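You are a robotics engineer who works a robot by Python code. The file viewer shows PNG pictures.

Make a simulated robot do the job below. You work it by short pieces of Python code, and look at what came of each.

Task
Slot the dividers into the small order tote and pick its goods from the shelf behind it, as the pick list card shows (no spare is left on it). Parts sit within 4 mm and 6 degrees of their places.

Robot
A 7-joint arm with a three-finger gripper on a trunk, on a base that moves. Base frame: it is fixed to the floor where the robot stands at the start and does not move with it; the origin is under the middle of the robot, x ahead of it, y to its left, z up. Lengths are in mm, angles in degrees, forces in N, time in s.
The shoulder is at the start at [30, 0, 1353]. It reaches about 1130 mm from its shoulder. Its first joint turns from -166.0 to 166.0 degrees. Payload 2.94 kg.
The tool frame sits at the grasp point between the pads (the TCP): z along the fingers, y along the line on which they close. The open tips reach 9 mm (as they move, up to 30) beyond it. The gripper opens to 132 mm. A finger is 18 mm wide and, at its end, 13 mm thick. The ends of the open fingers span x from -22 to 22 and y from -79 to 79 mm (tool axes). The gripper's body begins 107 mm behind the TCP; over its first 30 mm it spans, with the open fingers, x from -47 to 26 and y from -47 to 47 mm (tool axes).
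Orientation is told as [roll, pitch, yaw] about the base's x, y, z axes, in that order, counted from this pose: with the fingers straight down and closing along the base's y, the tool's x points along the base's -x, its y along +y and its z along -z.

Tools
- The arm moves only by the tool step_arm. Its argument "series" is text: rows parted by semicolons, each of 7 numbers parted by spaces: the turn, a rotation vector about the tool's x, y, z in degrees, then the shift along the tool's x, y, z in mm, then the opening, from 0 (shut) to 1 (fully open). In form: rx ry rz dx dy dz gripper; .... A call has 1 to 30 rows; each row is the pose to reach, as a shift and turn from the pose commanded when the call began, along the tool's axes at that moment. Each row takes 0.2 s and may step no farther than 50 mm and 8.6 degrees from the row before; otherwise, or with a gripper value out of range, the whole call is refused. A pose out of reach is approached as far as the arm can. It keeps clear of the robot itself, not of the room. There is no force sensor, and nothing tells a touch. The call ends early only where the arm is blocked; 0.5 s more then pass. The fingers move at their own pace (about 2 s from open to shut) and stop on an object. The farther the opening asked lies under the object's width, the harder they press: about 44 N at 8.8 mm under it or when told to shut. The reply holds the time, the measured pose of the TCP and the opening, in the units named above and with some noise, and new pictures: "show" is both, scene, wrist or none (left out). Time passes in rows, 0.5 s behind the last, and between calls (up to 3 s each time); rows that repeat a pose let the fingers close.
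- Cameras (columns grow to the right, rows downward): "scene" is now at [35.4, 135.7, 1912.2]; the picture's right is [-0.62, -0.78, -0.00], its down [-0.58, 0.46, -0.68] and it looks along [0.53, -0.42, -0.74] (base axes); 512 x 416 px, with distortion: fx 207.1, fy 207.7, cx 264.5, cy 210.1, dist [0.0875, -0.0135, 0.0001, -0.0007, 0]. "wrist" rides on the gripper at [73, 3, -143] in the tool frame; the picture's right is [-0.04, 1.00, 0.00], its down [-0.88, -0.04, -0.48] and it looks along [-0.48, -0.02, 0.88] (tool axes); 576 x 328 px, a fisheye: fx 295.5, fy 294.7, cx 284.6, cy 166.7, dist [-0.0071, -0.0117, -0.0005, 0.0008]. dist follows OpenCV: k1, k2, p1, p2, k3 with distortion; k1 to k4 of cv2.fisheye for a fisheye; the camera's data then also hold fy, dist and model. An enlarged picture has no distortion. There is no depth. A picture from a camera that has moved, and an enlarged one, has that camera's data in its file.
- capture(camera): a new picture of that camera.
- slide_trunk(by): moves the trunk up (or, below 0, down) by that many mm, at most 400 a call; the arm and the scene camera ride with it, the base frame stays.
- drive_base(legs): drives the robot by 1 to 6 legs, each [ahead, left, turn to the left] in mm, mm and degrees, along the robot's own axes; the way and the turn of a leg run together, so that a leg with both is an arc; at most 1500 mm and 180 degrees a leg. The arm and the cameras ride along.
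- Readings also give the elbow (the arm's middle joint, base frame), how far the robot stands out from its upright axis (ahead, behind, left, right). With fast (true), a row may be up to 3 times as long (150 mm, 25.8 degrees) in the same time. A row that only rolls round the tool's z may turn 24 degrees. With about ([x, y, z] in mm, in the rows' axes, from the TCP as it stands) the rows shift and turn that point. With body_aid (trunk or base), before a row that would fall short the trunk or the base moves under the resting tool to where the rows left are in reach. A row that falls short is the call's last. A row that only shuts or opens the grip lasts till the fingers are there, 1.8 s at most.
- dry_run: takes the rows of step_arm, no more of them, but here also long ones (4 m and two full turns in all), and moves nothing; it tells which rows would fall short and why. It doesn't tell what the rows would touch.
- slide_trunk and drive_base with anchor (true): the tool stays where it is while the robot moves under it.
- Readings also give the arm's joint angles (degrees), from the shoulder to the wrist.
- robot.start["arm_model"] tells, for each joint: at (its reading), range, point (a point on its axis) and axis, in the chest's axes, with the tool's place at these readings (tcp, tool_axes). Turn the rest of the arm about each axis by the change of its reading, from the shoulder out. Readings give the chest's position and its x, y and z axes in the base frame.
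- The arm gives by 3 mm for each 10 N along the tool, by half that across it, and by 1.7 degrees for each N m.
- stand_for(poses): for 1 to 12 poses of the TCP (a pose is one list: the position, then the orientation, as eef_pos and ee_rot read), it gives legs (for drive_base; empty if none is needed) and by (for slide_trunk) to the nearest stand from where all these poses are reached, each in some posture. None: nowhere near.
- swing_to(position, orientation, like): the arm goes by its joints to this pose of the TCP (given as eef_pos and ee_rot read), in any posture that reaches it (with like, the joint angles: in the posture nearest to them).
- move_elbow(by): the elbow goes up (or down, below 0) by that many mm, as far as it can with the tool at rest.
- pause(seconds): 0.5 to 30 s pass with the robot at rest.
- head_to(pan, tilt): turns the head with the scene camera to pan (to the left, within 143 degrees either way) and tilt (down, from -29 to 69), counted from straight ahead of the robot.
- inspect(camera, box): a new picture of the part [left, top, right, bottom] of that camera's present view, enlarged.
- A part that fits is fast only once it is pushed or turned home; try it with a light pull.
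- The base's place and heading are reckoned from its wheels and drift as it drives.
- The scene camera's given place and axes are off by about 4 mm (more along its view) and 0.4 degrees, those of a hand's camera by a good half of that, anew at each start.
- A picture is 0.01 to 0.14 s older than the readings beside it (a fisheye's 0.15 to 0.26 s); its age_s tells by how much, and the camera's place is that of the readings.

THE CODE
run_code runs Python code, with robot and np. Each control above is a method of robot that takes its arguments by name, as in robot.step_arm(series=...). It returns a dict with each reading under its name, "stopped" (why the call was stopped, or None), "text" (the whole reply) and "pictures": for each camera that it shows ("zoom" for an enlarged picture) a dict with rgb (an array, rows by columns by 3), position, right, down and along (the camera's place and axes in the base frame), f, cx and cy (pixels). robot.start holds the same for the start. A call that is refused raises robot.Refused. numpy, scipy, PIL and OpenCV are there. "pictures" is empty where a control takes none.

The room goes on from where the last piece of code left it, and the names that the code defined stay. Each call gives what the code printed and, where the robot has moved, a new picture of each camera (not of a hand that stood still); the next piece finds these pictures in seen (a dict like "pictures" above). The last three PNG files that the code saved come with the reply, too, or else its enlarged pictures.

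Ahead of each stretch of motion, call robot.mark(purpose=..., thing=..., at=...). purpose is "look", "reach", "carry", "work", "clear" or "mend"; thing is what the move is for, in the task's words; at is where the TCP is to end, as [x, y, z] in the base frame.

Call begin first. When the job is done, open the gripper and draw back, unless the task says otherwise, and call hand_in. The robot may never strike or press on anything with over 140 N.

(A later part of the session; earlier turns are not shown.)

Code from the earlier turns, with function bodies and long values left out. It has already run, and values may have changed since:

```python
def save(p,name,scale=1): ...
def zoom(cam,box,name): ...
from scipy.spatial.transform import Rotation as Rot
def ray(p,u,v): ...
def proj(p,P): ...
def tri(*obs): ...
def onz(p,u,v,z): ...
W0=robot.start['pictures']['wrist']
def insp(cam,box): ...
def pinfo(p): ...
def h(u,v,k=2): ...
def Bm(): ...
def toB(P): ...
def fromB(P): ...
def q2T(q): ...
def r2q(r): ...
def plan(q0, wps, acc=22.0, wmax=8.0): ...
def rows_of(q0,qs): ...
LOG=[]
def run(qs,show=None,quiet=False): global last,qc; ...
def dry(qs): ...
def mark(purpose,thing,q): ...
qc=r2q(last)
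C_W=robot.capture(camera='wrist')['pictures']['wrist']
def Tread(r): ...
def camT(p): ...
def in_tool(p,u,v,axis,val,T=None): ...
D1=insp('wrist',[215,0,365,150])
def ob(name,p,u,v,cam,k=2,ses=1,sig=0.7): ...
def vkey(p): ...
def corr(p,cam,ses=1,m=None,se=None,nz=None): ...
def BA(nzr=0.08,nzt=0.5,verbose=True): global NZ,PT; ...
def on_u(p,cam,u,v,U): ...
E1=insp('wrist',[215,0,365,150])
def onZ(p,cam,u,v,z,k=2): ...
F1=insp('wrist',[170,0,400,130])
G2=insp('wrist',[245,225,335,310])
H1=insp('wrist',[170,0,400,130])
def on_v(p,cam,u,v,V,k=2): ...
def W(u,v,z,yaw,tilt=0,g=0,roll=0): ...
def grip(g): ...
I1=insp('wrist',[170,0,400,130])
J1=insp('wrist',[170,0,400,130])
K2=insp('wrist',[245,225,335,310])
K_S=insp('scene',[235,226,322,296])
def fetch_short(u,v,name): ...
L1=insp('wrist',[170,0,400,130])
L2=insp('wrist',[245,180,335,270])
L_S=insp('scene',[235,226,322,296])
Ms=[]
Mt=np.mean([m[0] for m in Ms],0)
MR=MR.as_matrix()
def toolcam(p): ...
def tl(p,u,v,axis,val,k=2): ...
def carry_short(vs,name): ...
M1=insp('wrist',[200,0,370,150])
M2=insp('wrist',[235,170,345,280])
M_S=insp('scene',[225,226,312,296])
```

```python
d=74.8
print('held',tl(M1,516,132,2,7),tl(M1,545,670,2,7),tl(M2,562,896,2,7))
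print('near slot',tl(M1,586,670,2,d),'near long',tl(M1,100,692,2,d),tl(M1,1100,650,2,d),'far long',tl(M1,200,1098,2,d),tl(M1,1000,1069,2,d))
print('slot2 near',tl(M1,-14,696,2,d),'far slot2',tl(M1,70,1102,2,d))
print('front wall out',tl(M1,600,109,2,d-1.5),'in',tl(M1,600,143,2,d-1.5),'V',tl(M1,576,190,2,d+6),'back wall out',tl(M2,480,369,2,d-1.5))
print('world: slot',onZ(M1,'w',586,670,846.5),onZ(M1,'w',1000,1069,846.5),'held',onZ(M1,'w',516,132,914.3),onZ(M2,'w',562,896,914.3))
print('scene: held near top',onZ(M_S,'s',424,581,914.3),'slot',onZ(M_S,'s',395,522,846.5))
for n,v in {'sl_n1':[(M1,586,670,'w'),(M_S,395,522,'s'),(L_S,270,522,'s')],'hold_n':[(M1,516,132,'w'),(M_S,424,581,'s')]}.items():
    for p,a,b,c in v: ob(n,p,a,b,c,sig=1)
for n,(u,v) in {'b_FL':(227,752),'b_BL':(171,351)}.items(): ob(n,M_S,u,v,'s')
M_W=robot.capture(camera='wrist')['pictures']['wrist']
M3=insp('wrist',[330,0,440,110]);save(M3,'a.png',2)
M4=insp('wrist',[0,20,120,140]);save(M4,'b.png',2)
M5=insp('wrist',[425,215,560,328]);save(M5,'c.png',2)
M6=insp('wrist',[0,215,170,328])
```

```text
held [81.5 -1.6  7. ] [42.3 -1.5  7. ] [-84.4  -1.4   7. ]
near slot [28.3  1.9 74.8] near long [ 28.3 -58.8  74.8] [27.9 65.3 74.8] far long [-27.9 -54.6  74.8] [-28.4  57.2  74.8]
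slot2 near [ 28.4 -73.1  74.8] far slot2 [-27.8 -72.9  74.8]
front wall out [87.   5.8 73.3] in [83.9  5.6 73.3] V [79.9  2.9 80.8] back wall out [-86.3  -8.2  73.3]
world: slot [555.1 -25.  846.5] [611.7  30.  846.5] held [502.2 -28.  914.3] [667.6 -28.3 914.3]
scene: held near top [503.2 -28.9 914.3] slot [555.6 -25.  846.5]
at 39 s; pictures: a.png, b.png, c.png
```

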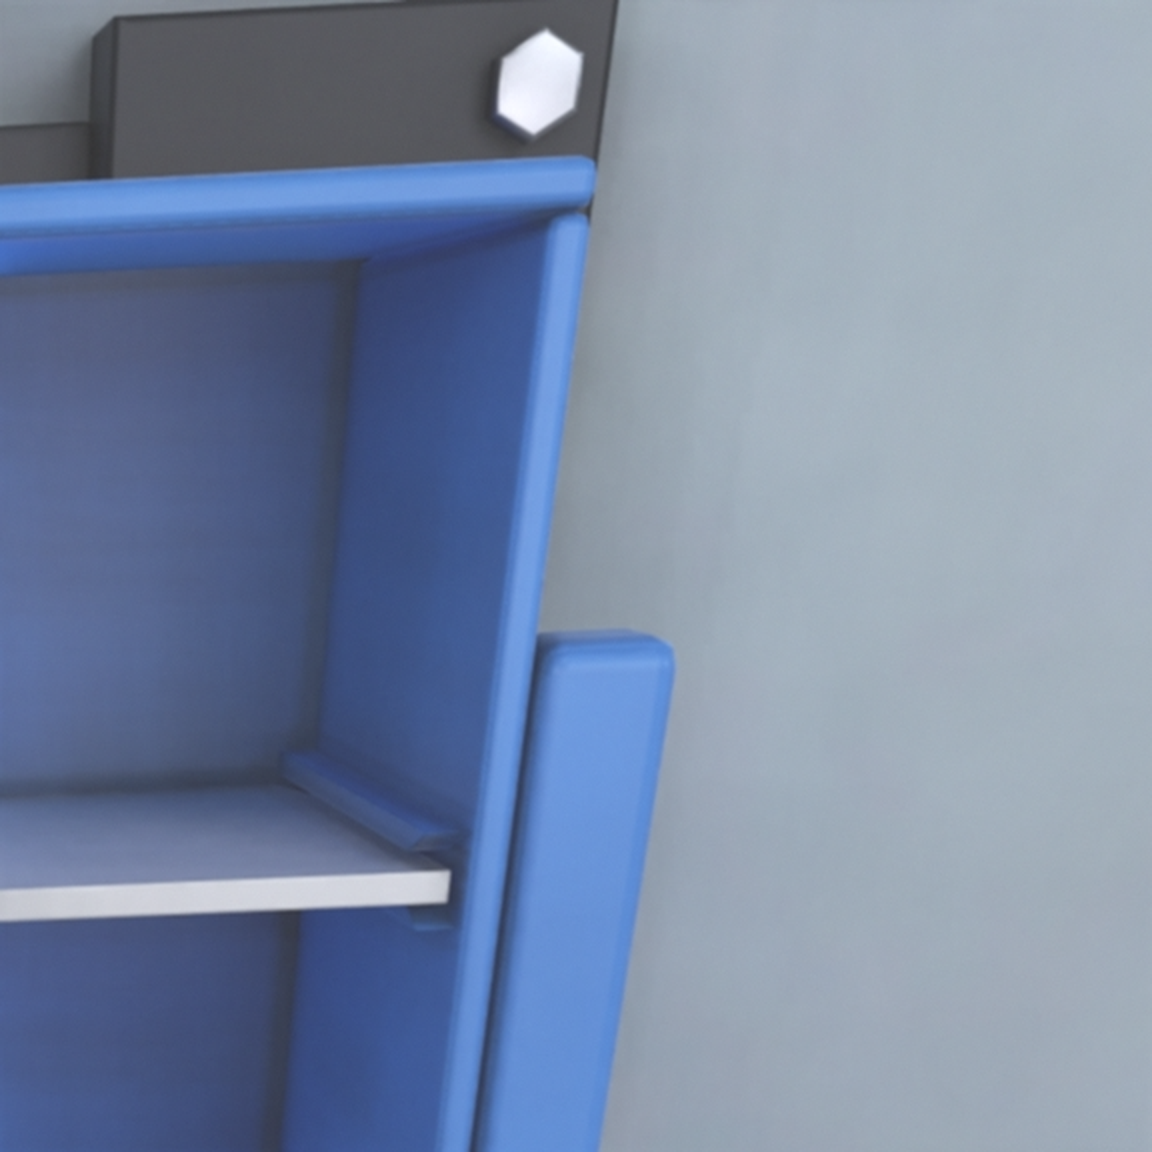

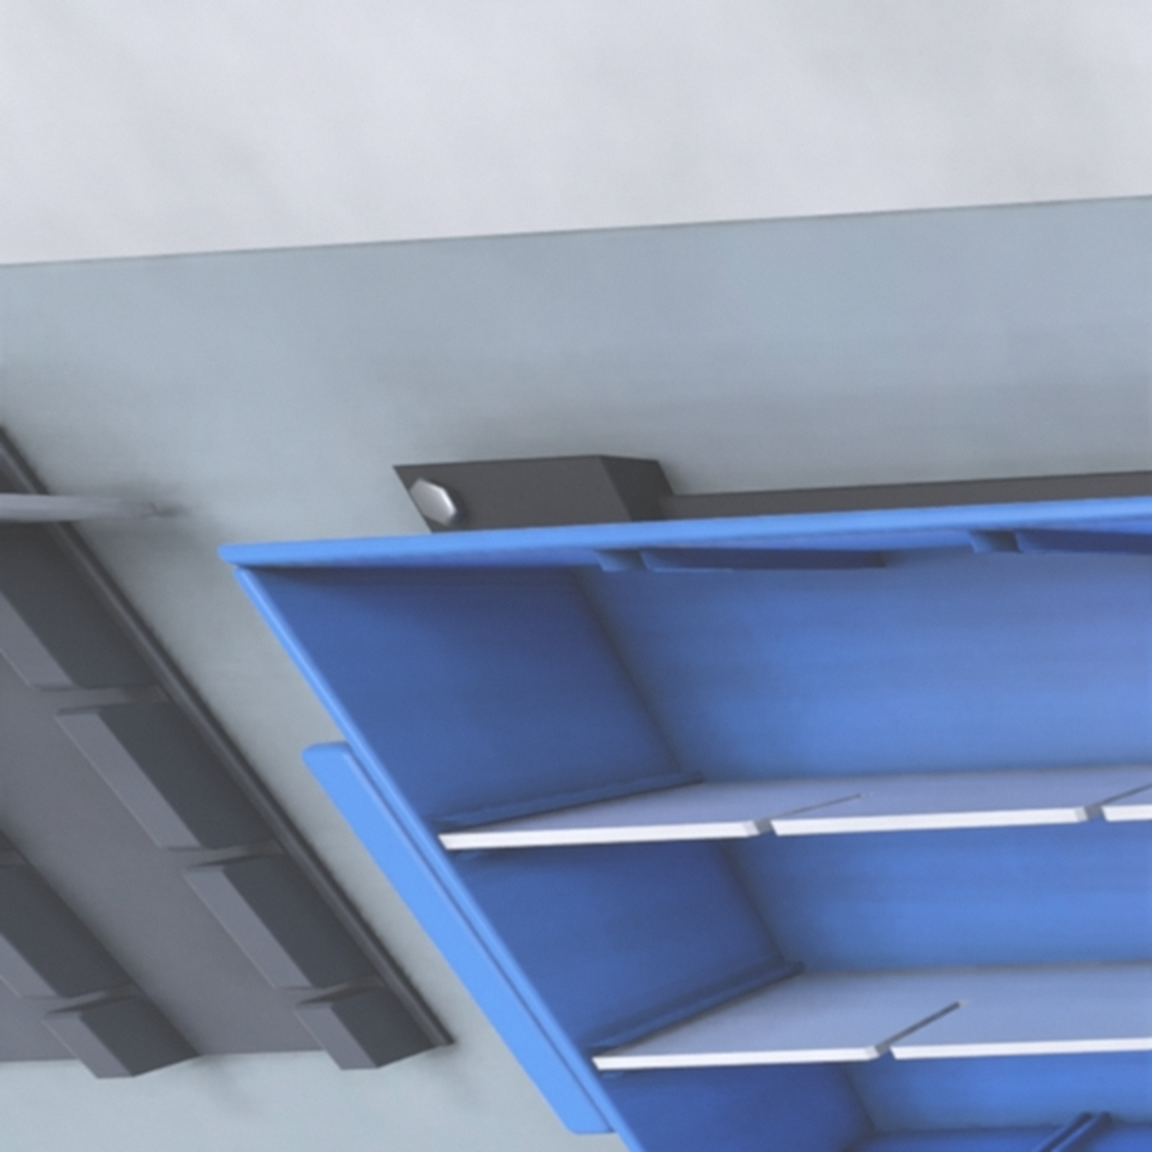

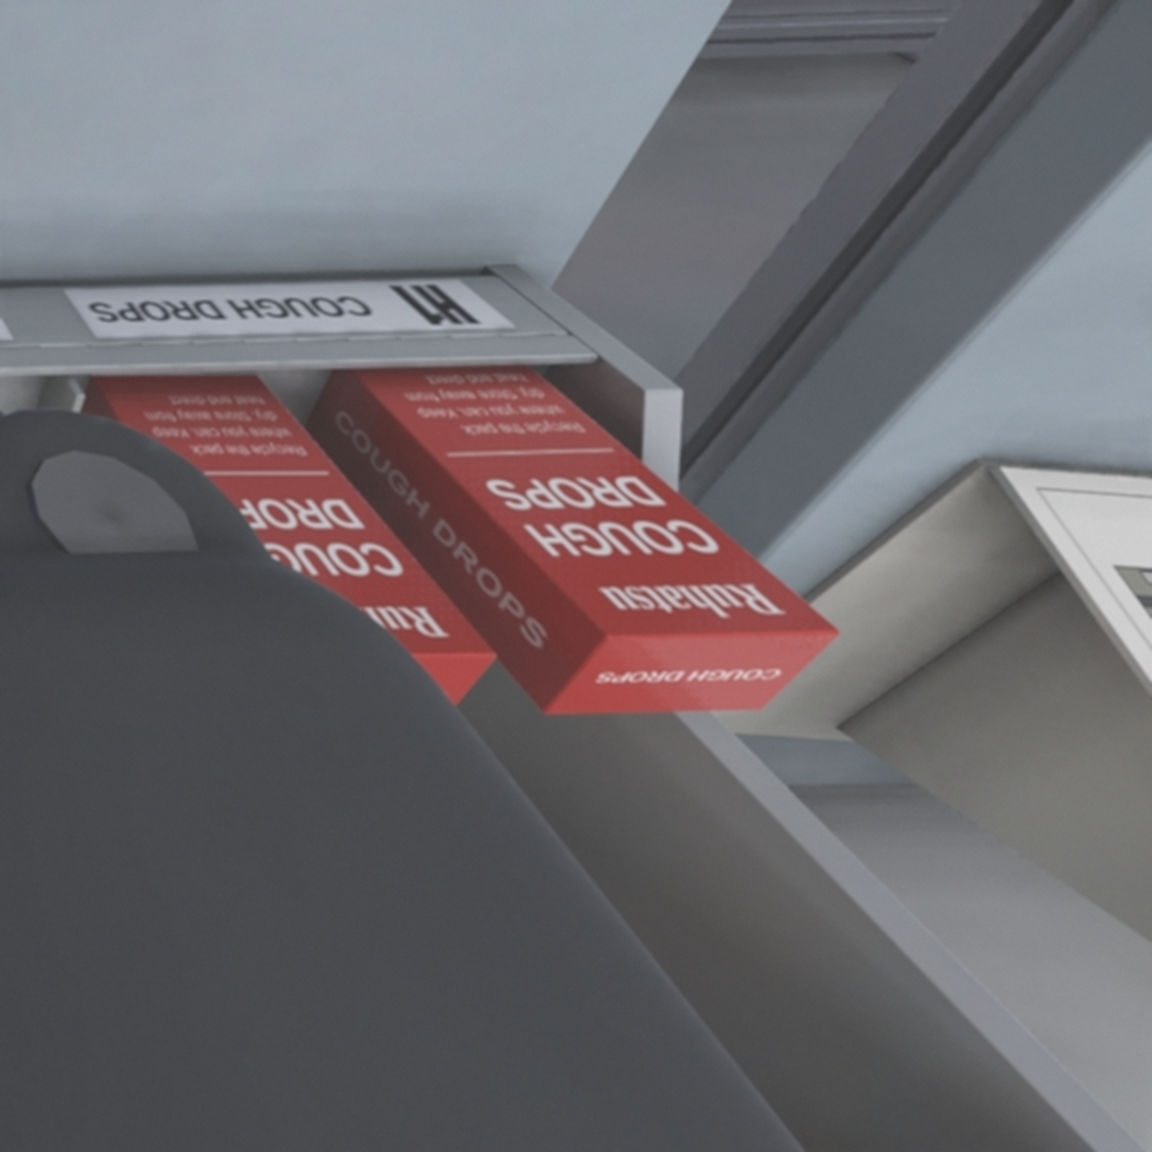

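```python
ob('b_FL',M3,540,83,'w');ob('T_FL',M3,596,157,'w',sig=2);ob('b_FR',M4,431,499,'w');ob('T_FR',M4,216,548,'w',sig=2)
def insert_short(u,v,yaw,name,zend=850.5):
    mark('work',name,W(u,v,853,0))
    qs=plan(qc,[(W(u,v,920,yaw),5,0)])
    q=qs[-1]
    qs=list(qs)+list(plan(q,[(W(u,v,900,yaw),8,3),(W(u,v,zend,yaw),11)]))
    return run(qs)
r=insert_short(583.2,-22.5,-0.25,'first short divider')
N1=insp('wrist',[200,0,370,150]);save(N1,'a.png',2)
N_S=insp('scene',[225,226,312,296]);save(N_S,'c.png',2)
```

```text
t 41.5 rows 9 cmd [583.2, -22.5, 850.5, -0.25, 0.0, 0.0, 0.0] 
   meas-cmd [-1.07, 0.32, 0.8, 0.0, 0.2, -0.1, 2.7] open 2.7 J [-15.7, 34.5, 48.3, 88.4, -1.1, 8.6, 17.5] stop None
at 42 s; pictures: scene, wrist, a.png, c.png
```

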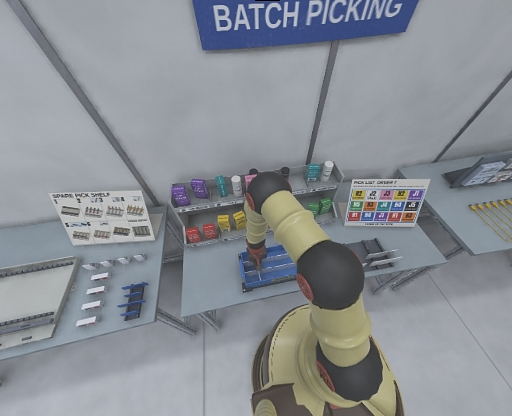

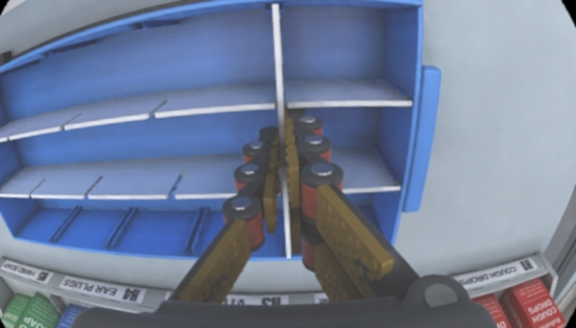

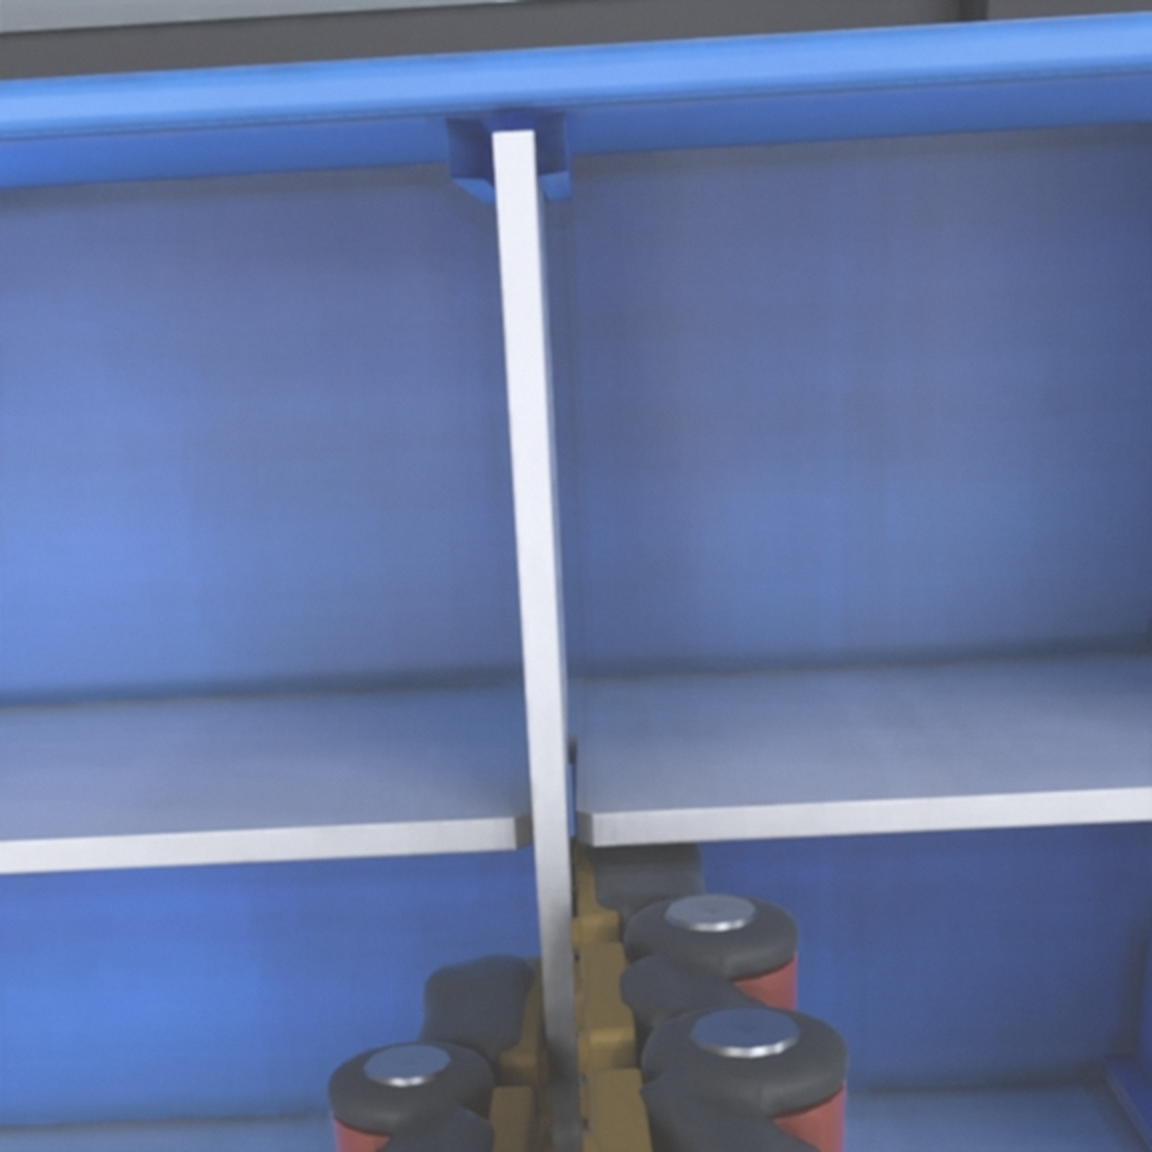

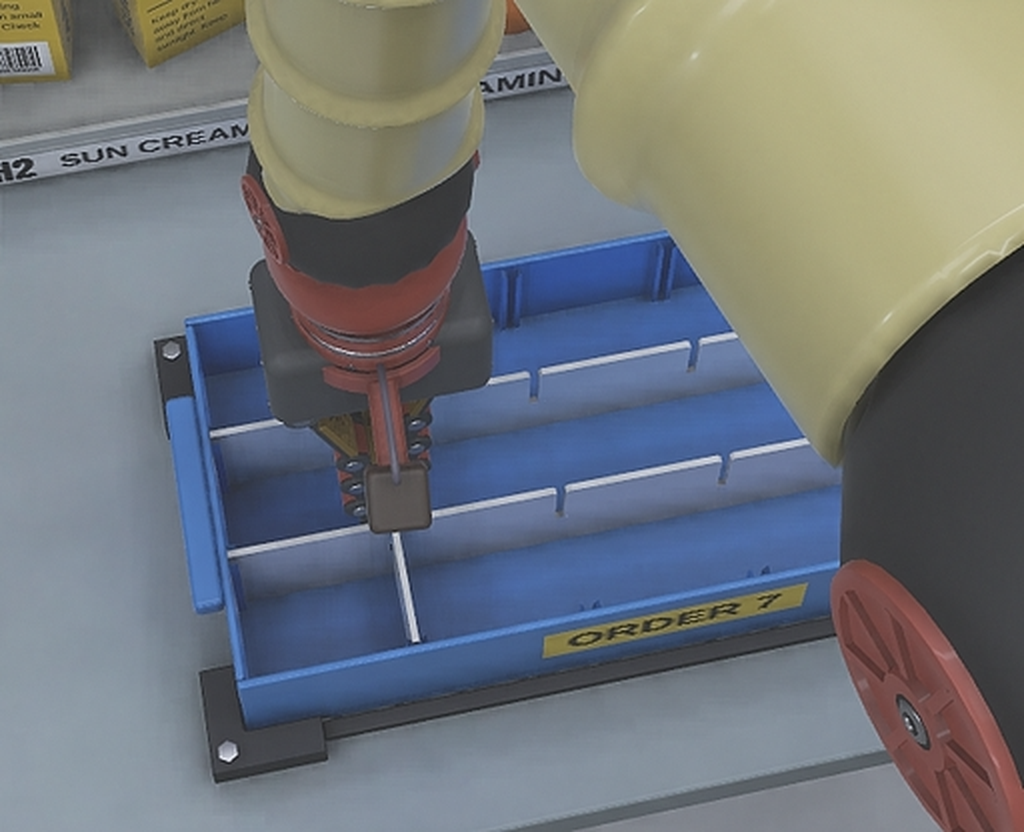

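```python
print('long top depth',tl(N1,554,831,0,26.7),'slot pitch check',tl(N1,515,835,2,7),tl(N1,593,829,2,7))
print('scene',on_v(N_S,'s',416,641,-23.8),onZ(N_S,'s',416,641,846.5),onZ(N_S,'s',398,550,846.5))
mark('clear','first short divider',W(583,-22.5,900,0))
run([grip(24)])
r=fetch_short(484.1,-508.5,'second short divider')
O1=insp('wrist',[200,0,370,150]);save(O1,'a.png',2)
O2=insp('wrist',[235,170,345,280]);save(O2,'b.png',2)
O_S=insp('scene',[235,226,322,296]);save(O_S,'c.png',2)
```

```text
long top depth [26.7 -1.5 12.1] slot pitch check [28.  -4.9  7. ] [28.2  2.1  7. ]
scene [501.5 -23.8 846.7] [501.5 -23.8 846.5] [542.6 -23.5 846.5]
t 42.7 rows 1 cmd [583.2, -22.5, 850.5, -0.25, 0.0, 0.0, 24.0] 
   meas-cmd [0.43, 0.52, 1.2, 0.0, 0.1, -0.1, 0.1] open 24.1 J [-15.7, 34.5, 48.2, 88.3, -1.2, 8.8, 17.6] stop None
t 47.7 rows 18 cmd [484.7, -509.0, 850.0, 90.0, 0.0, 0.0, 0.0] 
   meas-cmd [-1.14, 0.85, 1.5, 0.15, 0.1, 0.3, 3.2] open 3.2 J [46.3, 38.3, 44.0, 85.6, -0.7, 12.2, -135.1] stop None
at 48 s; pictures: scene, wrist, a.png, b.png, c.png
```

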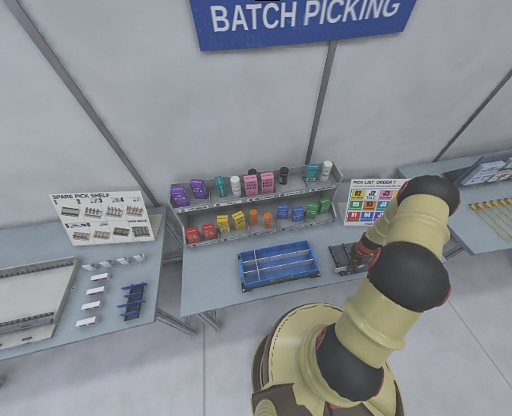

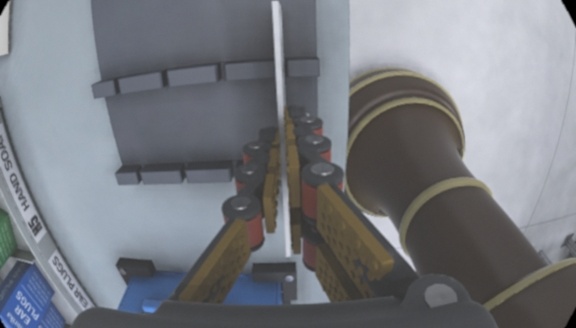

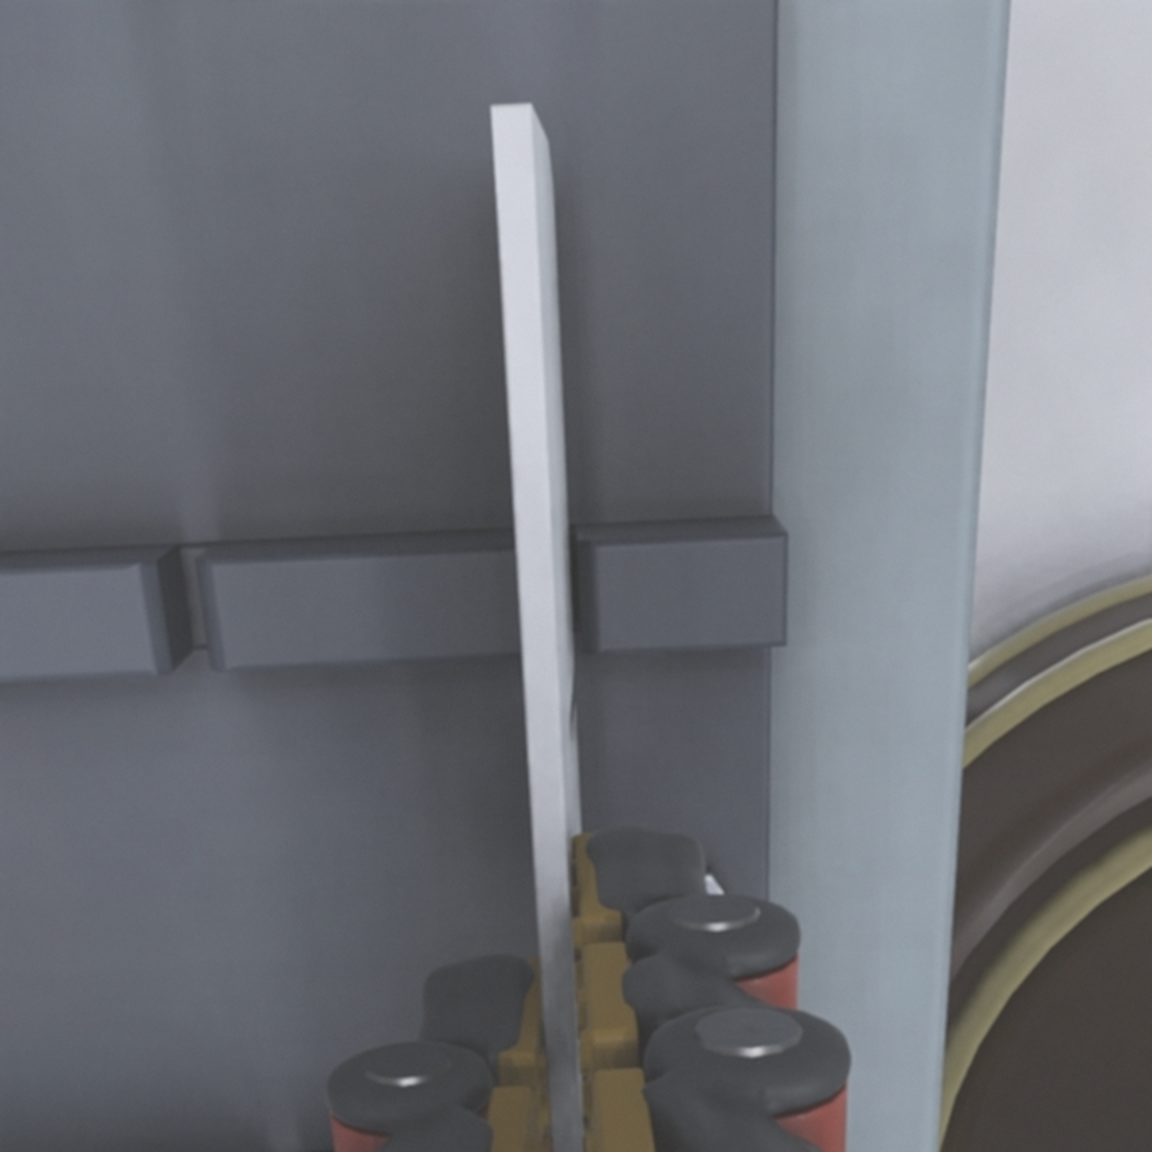

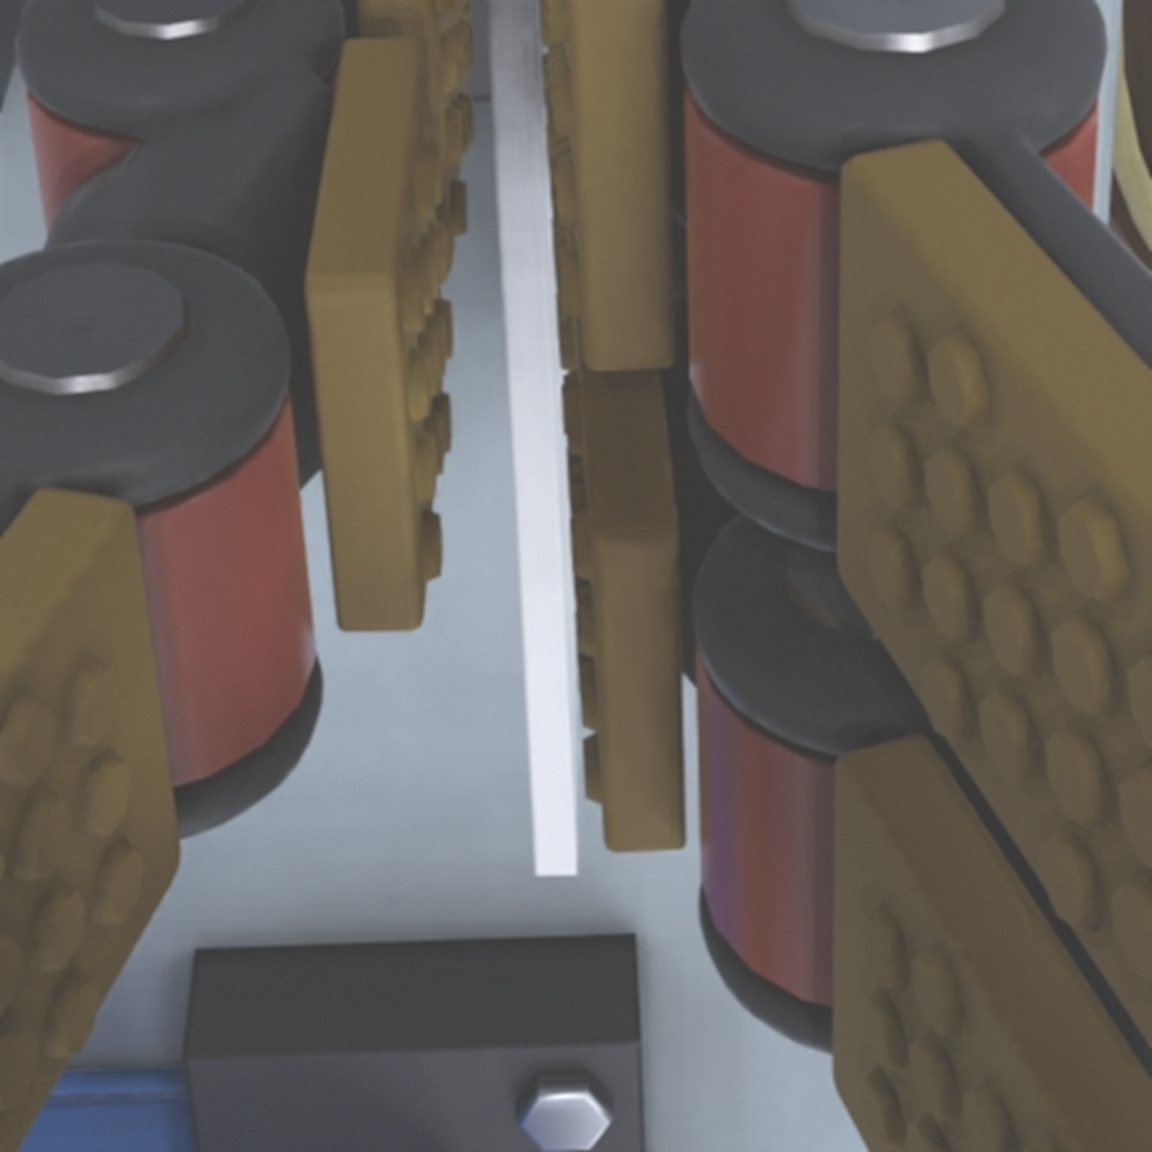

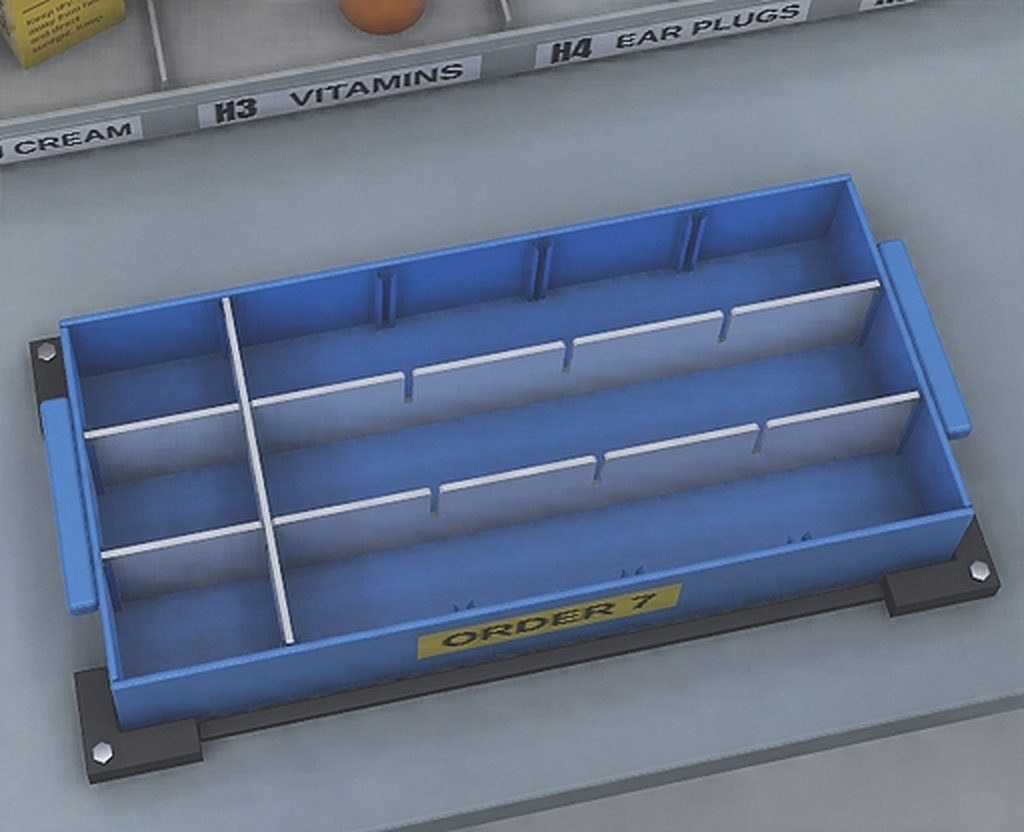

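```python
def held_short(a,b):
    # solve top depth from the known length
    best=min(np.arange(3,12,0.1),key=lambda z:abs(tl(*a,2,z)[0]-tl(*b,2,z)[0]-166.0))
    A,B=tl(*a,2,best),tl(*b,2,best);print('held',A,B);return (A+B)/2
c1=held_short((M1,516,132),(M2,562,896))
c2=held_short((O1,511,105),(O2,556,875))
print('slots',[onZ(O_S,'s',*q,846.5) for q in [(266,523),(434,490),(599,457),(762,425),(245,406),(408,373),(568,343),(726,312)]])
def carry_short(u,v,yaw,name):
    qh=W(u,v,921,yaw)
    mark('carry',name,W(u,v,852,0))
    a=W(*qc[:2],950,90);b=W(qh[0],qh[1],950,yaw)
    qs=plan(qc,[(W(*qc[:2],885,90),25,0),(a,45,25),(b,45,22),(qh,15)])
    return run(qs)
r=carry_short(583.2+(c2[0]-c1[0]),-99.6,-0.25,'second short divider')
P1=insp('wrist',[200,0,370,150]);save(P1,'a.png',2)
P2=insp('wrist',[235,170,345,280]);save(P2,'b.png',2)
P_S=insp('scene',[235,226,322,296]);save(P_S,'c.png',2)
P_W=robot.capture(camera='wrist')['pictures']['wrist']
```

```text
held [81.5 -1.6  7.1] [-84.5  -1.4   7.1]
held [83.2 -1.9  7.5] [-82.8  -1.8   7.5]
slots [array([555.6, -23.2, 846.5]), array([555.6, -99.8, 846.5]), array([ 555.9, -176.4,  846.5]), array([ 555.9, -253.2,  846.5]), array([611.8, -23.6, 846.5]), array([ 612.8, -100.3,  846.5]), array([ 612.5, -176.6,  846.5]), array([ 613. , -253.2,  846.5])]
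t 51.4 rows 16 cmd [584.91, -99.6, 921.0, -0.25, 0.0, 0.0, 0.0] 
   meas-cmd [-2.07, 0.3, 1.8, 0.0, -0.2, -0.1, 3.2] open 3.2 J [-6.1, 24.7, 46.4, 96.9, -0.3, 11.8, 7.3] stop None
at 51 s; pictures: scene, wrist, a.png, b.png, c.png
```

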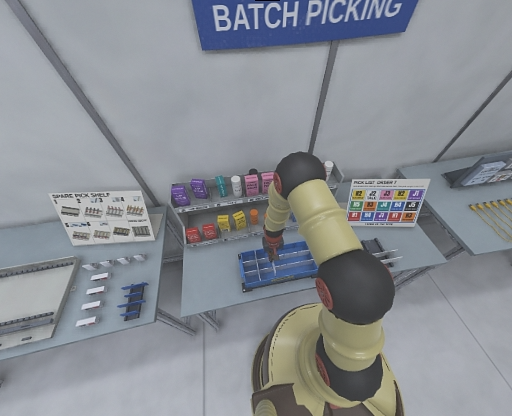

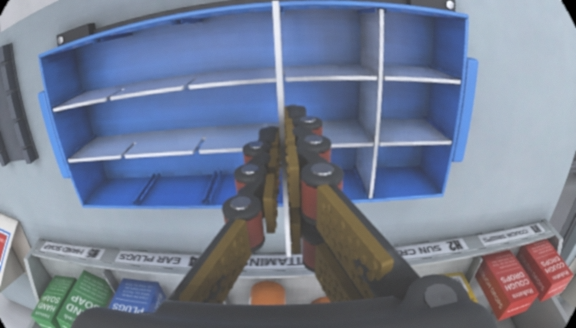

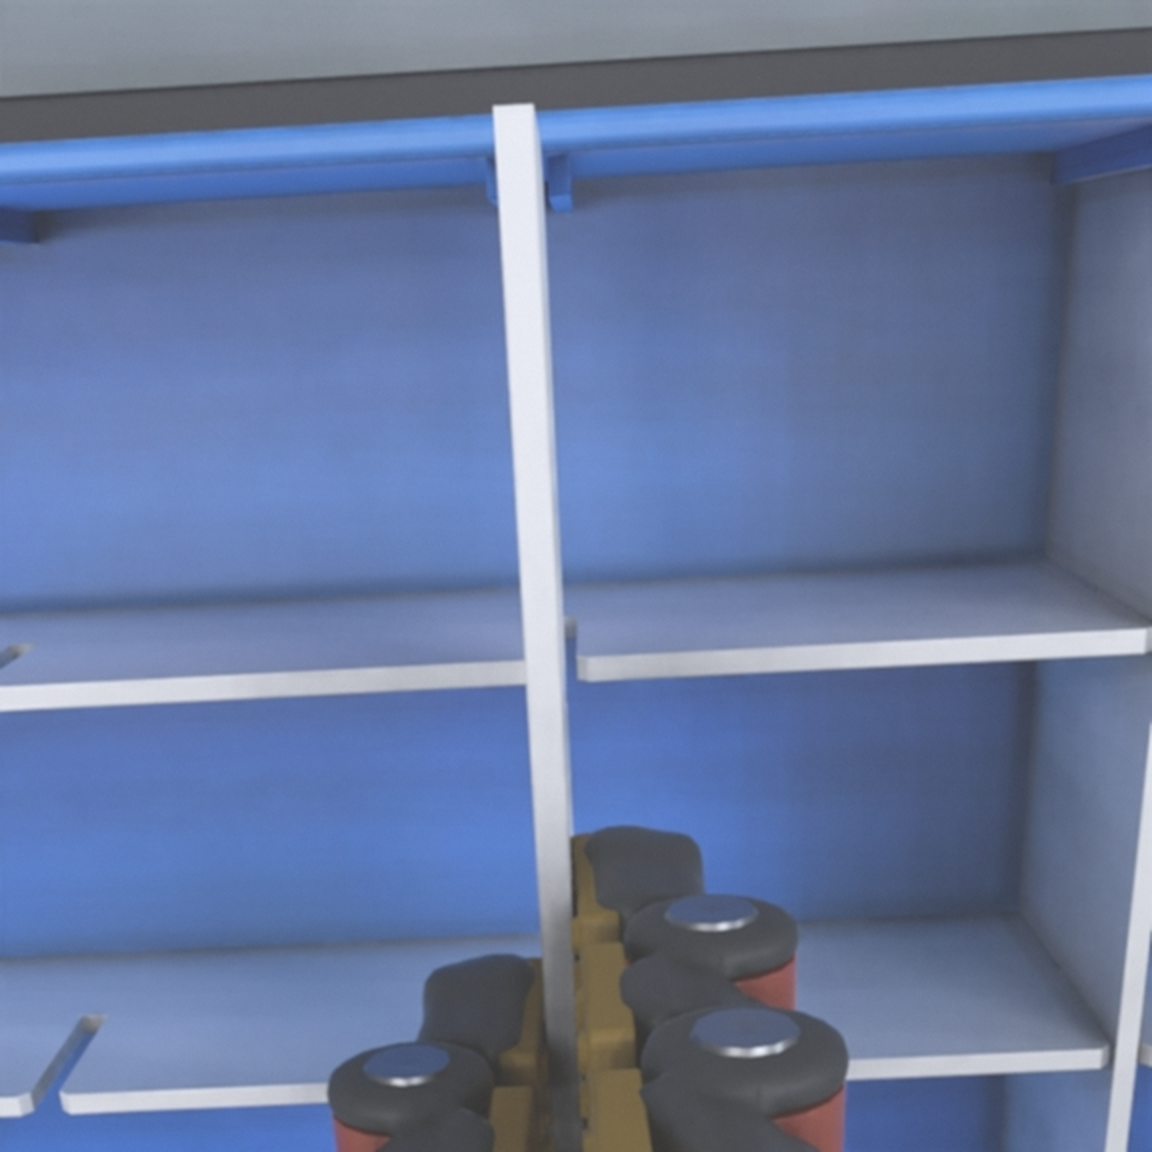

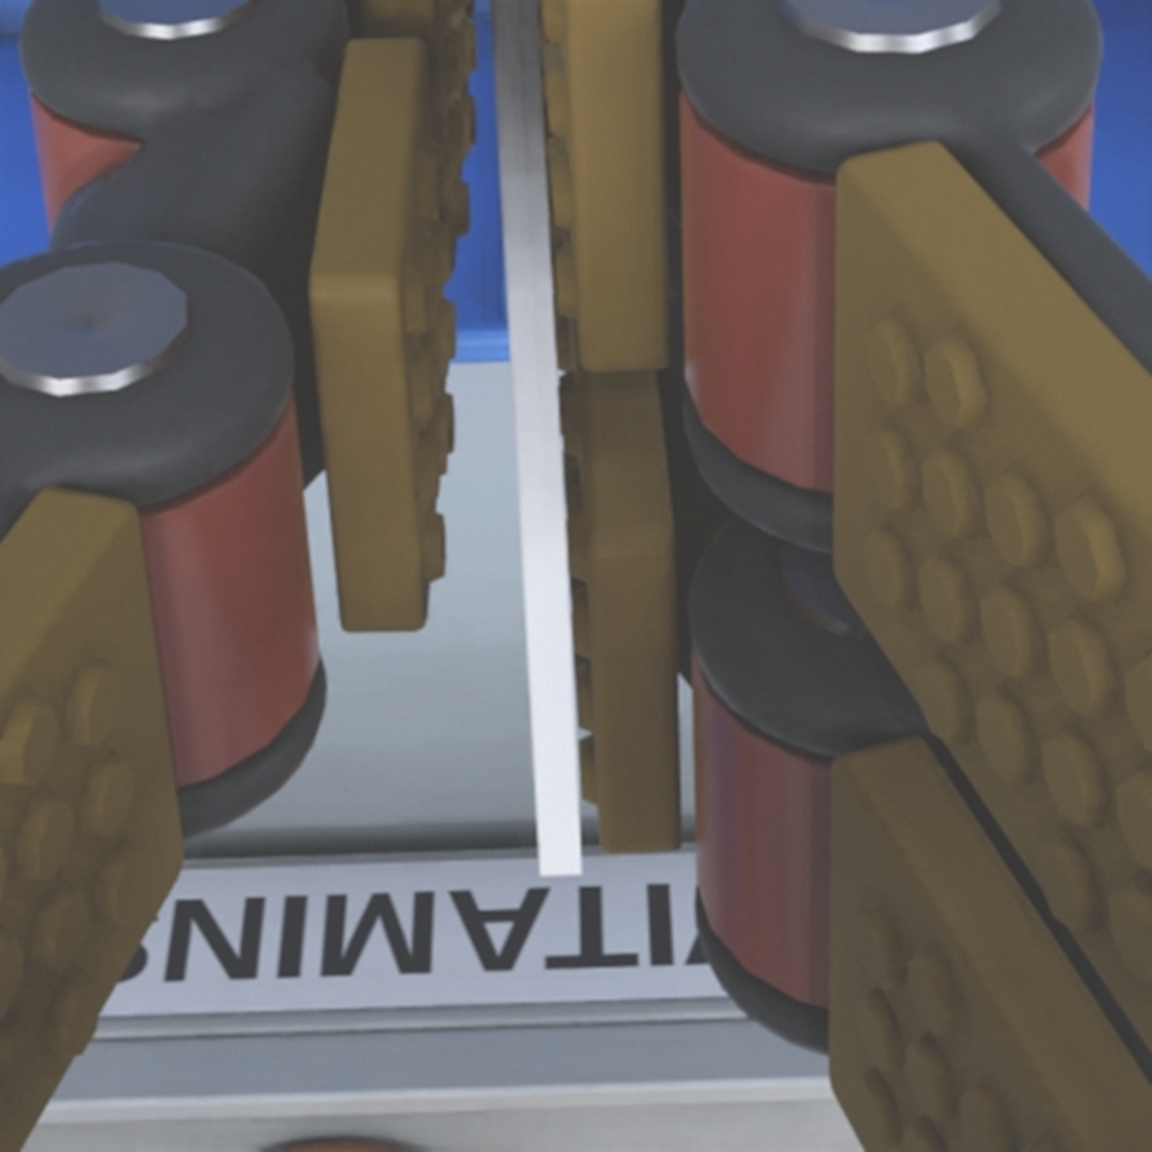

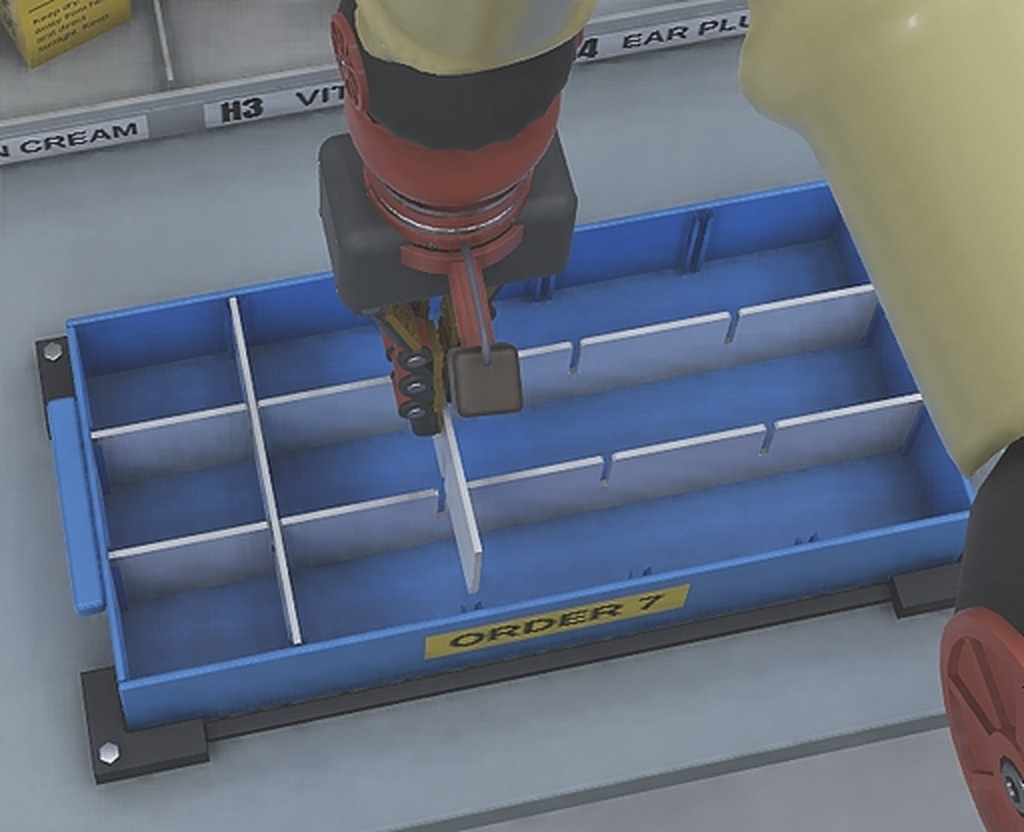

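```python
d=75.5
print('held',tl(P1,514,105,2,7.5),tl(P2,561,875,2,7.5))
ns=tl(P1,561,670,2,d);V=tl(P1,529,190,2,d+6)
print('near slot',ns,'V',V,'near long',tl(P1,100,694,2,d),tl(P1,1100,643,2,d),'far long',tl(P1,200,1099,2,d),tl(P1,1000,1063,2,d))
print('front wall out',tl(P1,600,109,2,d-1.5),'back wall out',tl(P2,480,363,2,d-1.5))
dy=(ns[1]+V[1])/2-(-1.5);print(dy)
P5=insp('wrist',[400,215,576,328]);P6=insp('wrist',[20,215,180,328])
def slide_short(u,v,yaw,name,zend=849.5):
    mark('work',name,W(u,v,853,0))
    return run(plan(qc,[(W(u,v,915,yaw),6,2),(W(u,v,900,yaw),8,3),(W(u,v,zend,yaw),11)]))
r=slide_short(qc[0],qc[1]+np.clip(dy,-1,1)*0.6,-0.1,'second short divider')
Q1=insp('wrist',[200,0,370,150]);save(Q1,'a.png',2)
```

```text
held [83.2 -1.7  7.5] [-82.8  -1.4   7.5]
near slot [28.3 -1.2 75.5] V [80.2 -2.4 81.5] near long [ 27.9 -59.   75.5] [28.6 65.5 75.5] far long [-28.4 -54.8  75.5] [-27.8  57.4  75.5]
front wall out [87.1  5.8 74. ] back wall out [-86.1  -8.2  74. ]
-0.3096448935967997
t 53.3 rows 8 cmd [584.91, -99.79, 849.5, -0.1, 0.0, 0.0, 0.0] 
   meas-cmd [-0.96, -0.15, 2.3, 0.05, 0.1, -0.2, 3.2] open 3.2 J [-6.1, 33.8, 48.6, 90.3, -0.8, 7.1, 7.7] stop None
at 53 s; pictures: scene, wrist, a.png
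```

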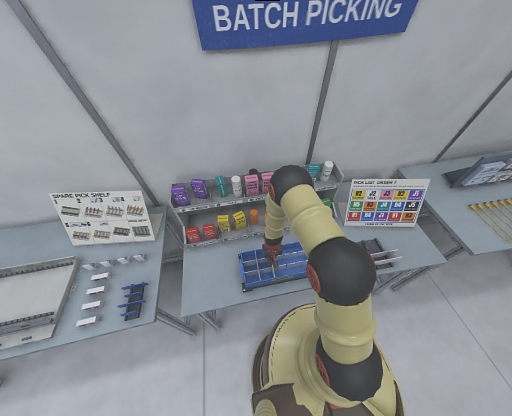

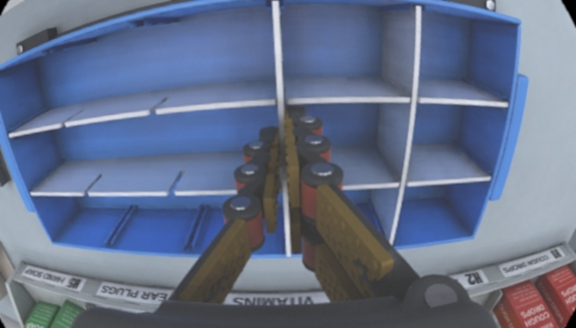

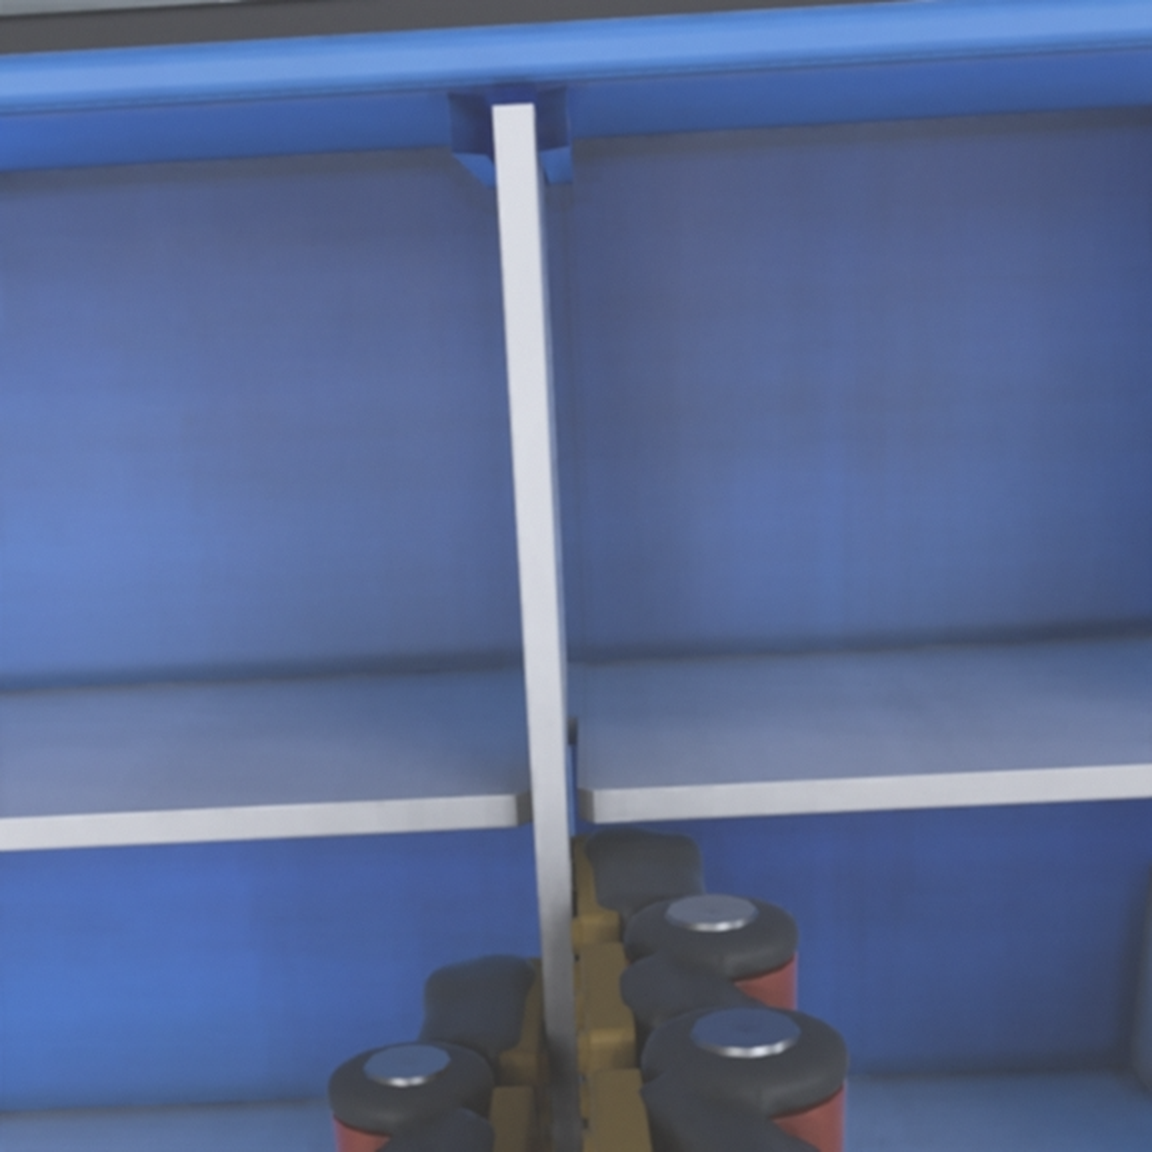

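```python
mark('clear','second short divider',W(585,-99.8,900,0))
run([grip(24)])
r=fetch_short(526.2,-708.6,'third short divider')
R1=insp('wrist',[200,0,370,150]);save(R1,'a.png',2)
R2=insp('wrist',[235,170,345,280]);save(R2,'b.png',2)
R_S=insp('scene',[235,226,322,296]);save(R_S,'c.png',2)
```

```text
t 54.3 rows 1 cmd [584.91, -99.79, 849.5, -0.1, 0.0, 0.0, 24.0] 
   meas-cmd [0.87, 0.34, 0.7, 0.05, -0.0, -0.2, 0.0] open 24.0 J [-6.1, 33.9, 48.6, 90.1, -1.2, 7.2, 8.1] stop None
t 60.3 rows 20 cmd [526.8, -709.1, 850.0, 90.0, 0.0, 0.0, 0.0] 
   meas-cmd [-2.51, -0.05, 0.6, -0.45, -0.2, 0.1, 2.9] open 2.9 J [55.7, 56.4, 30.5, 60.1, -0.3, 32.5, -144.6] stop None
at 60 s; pictures: scene, wrist, a.png, b.png, c.png
```

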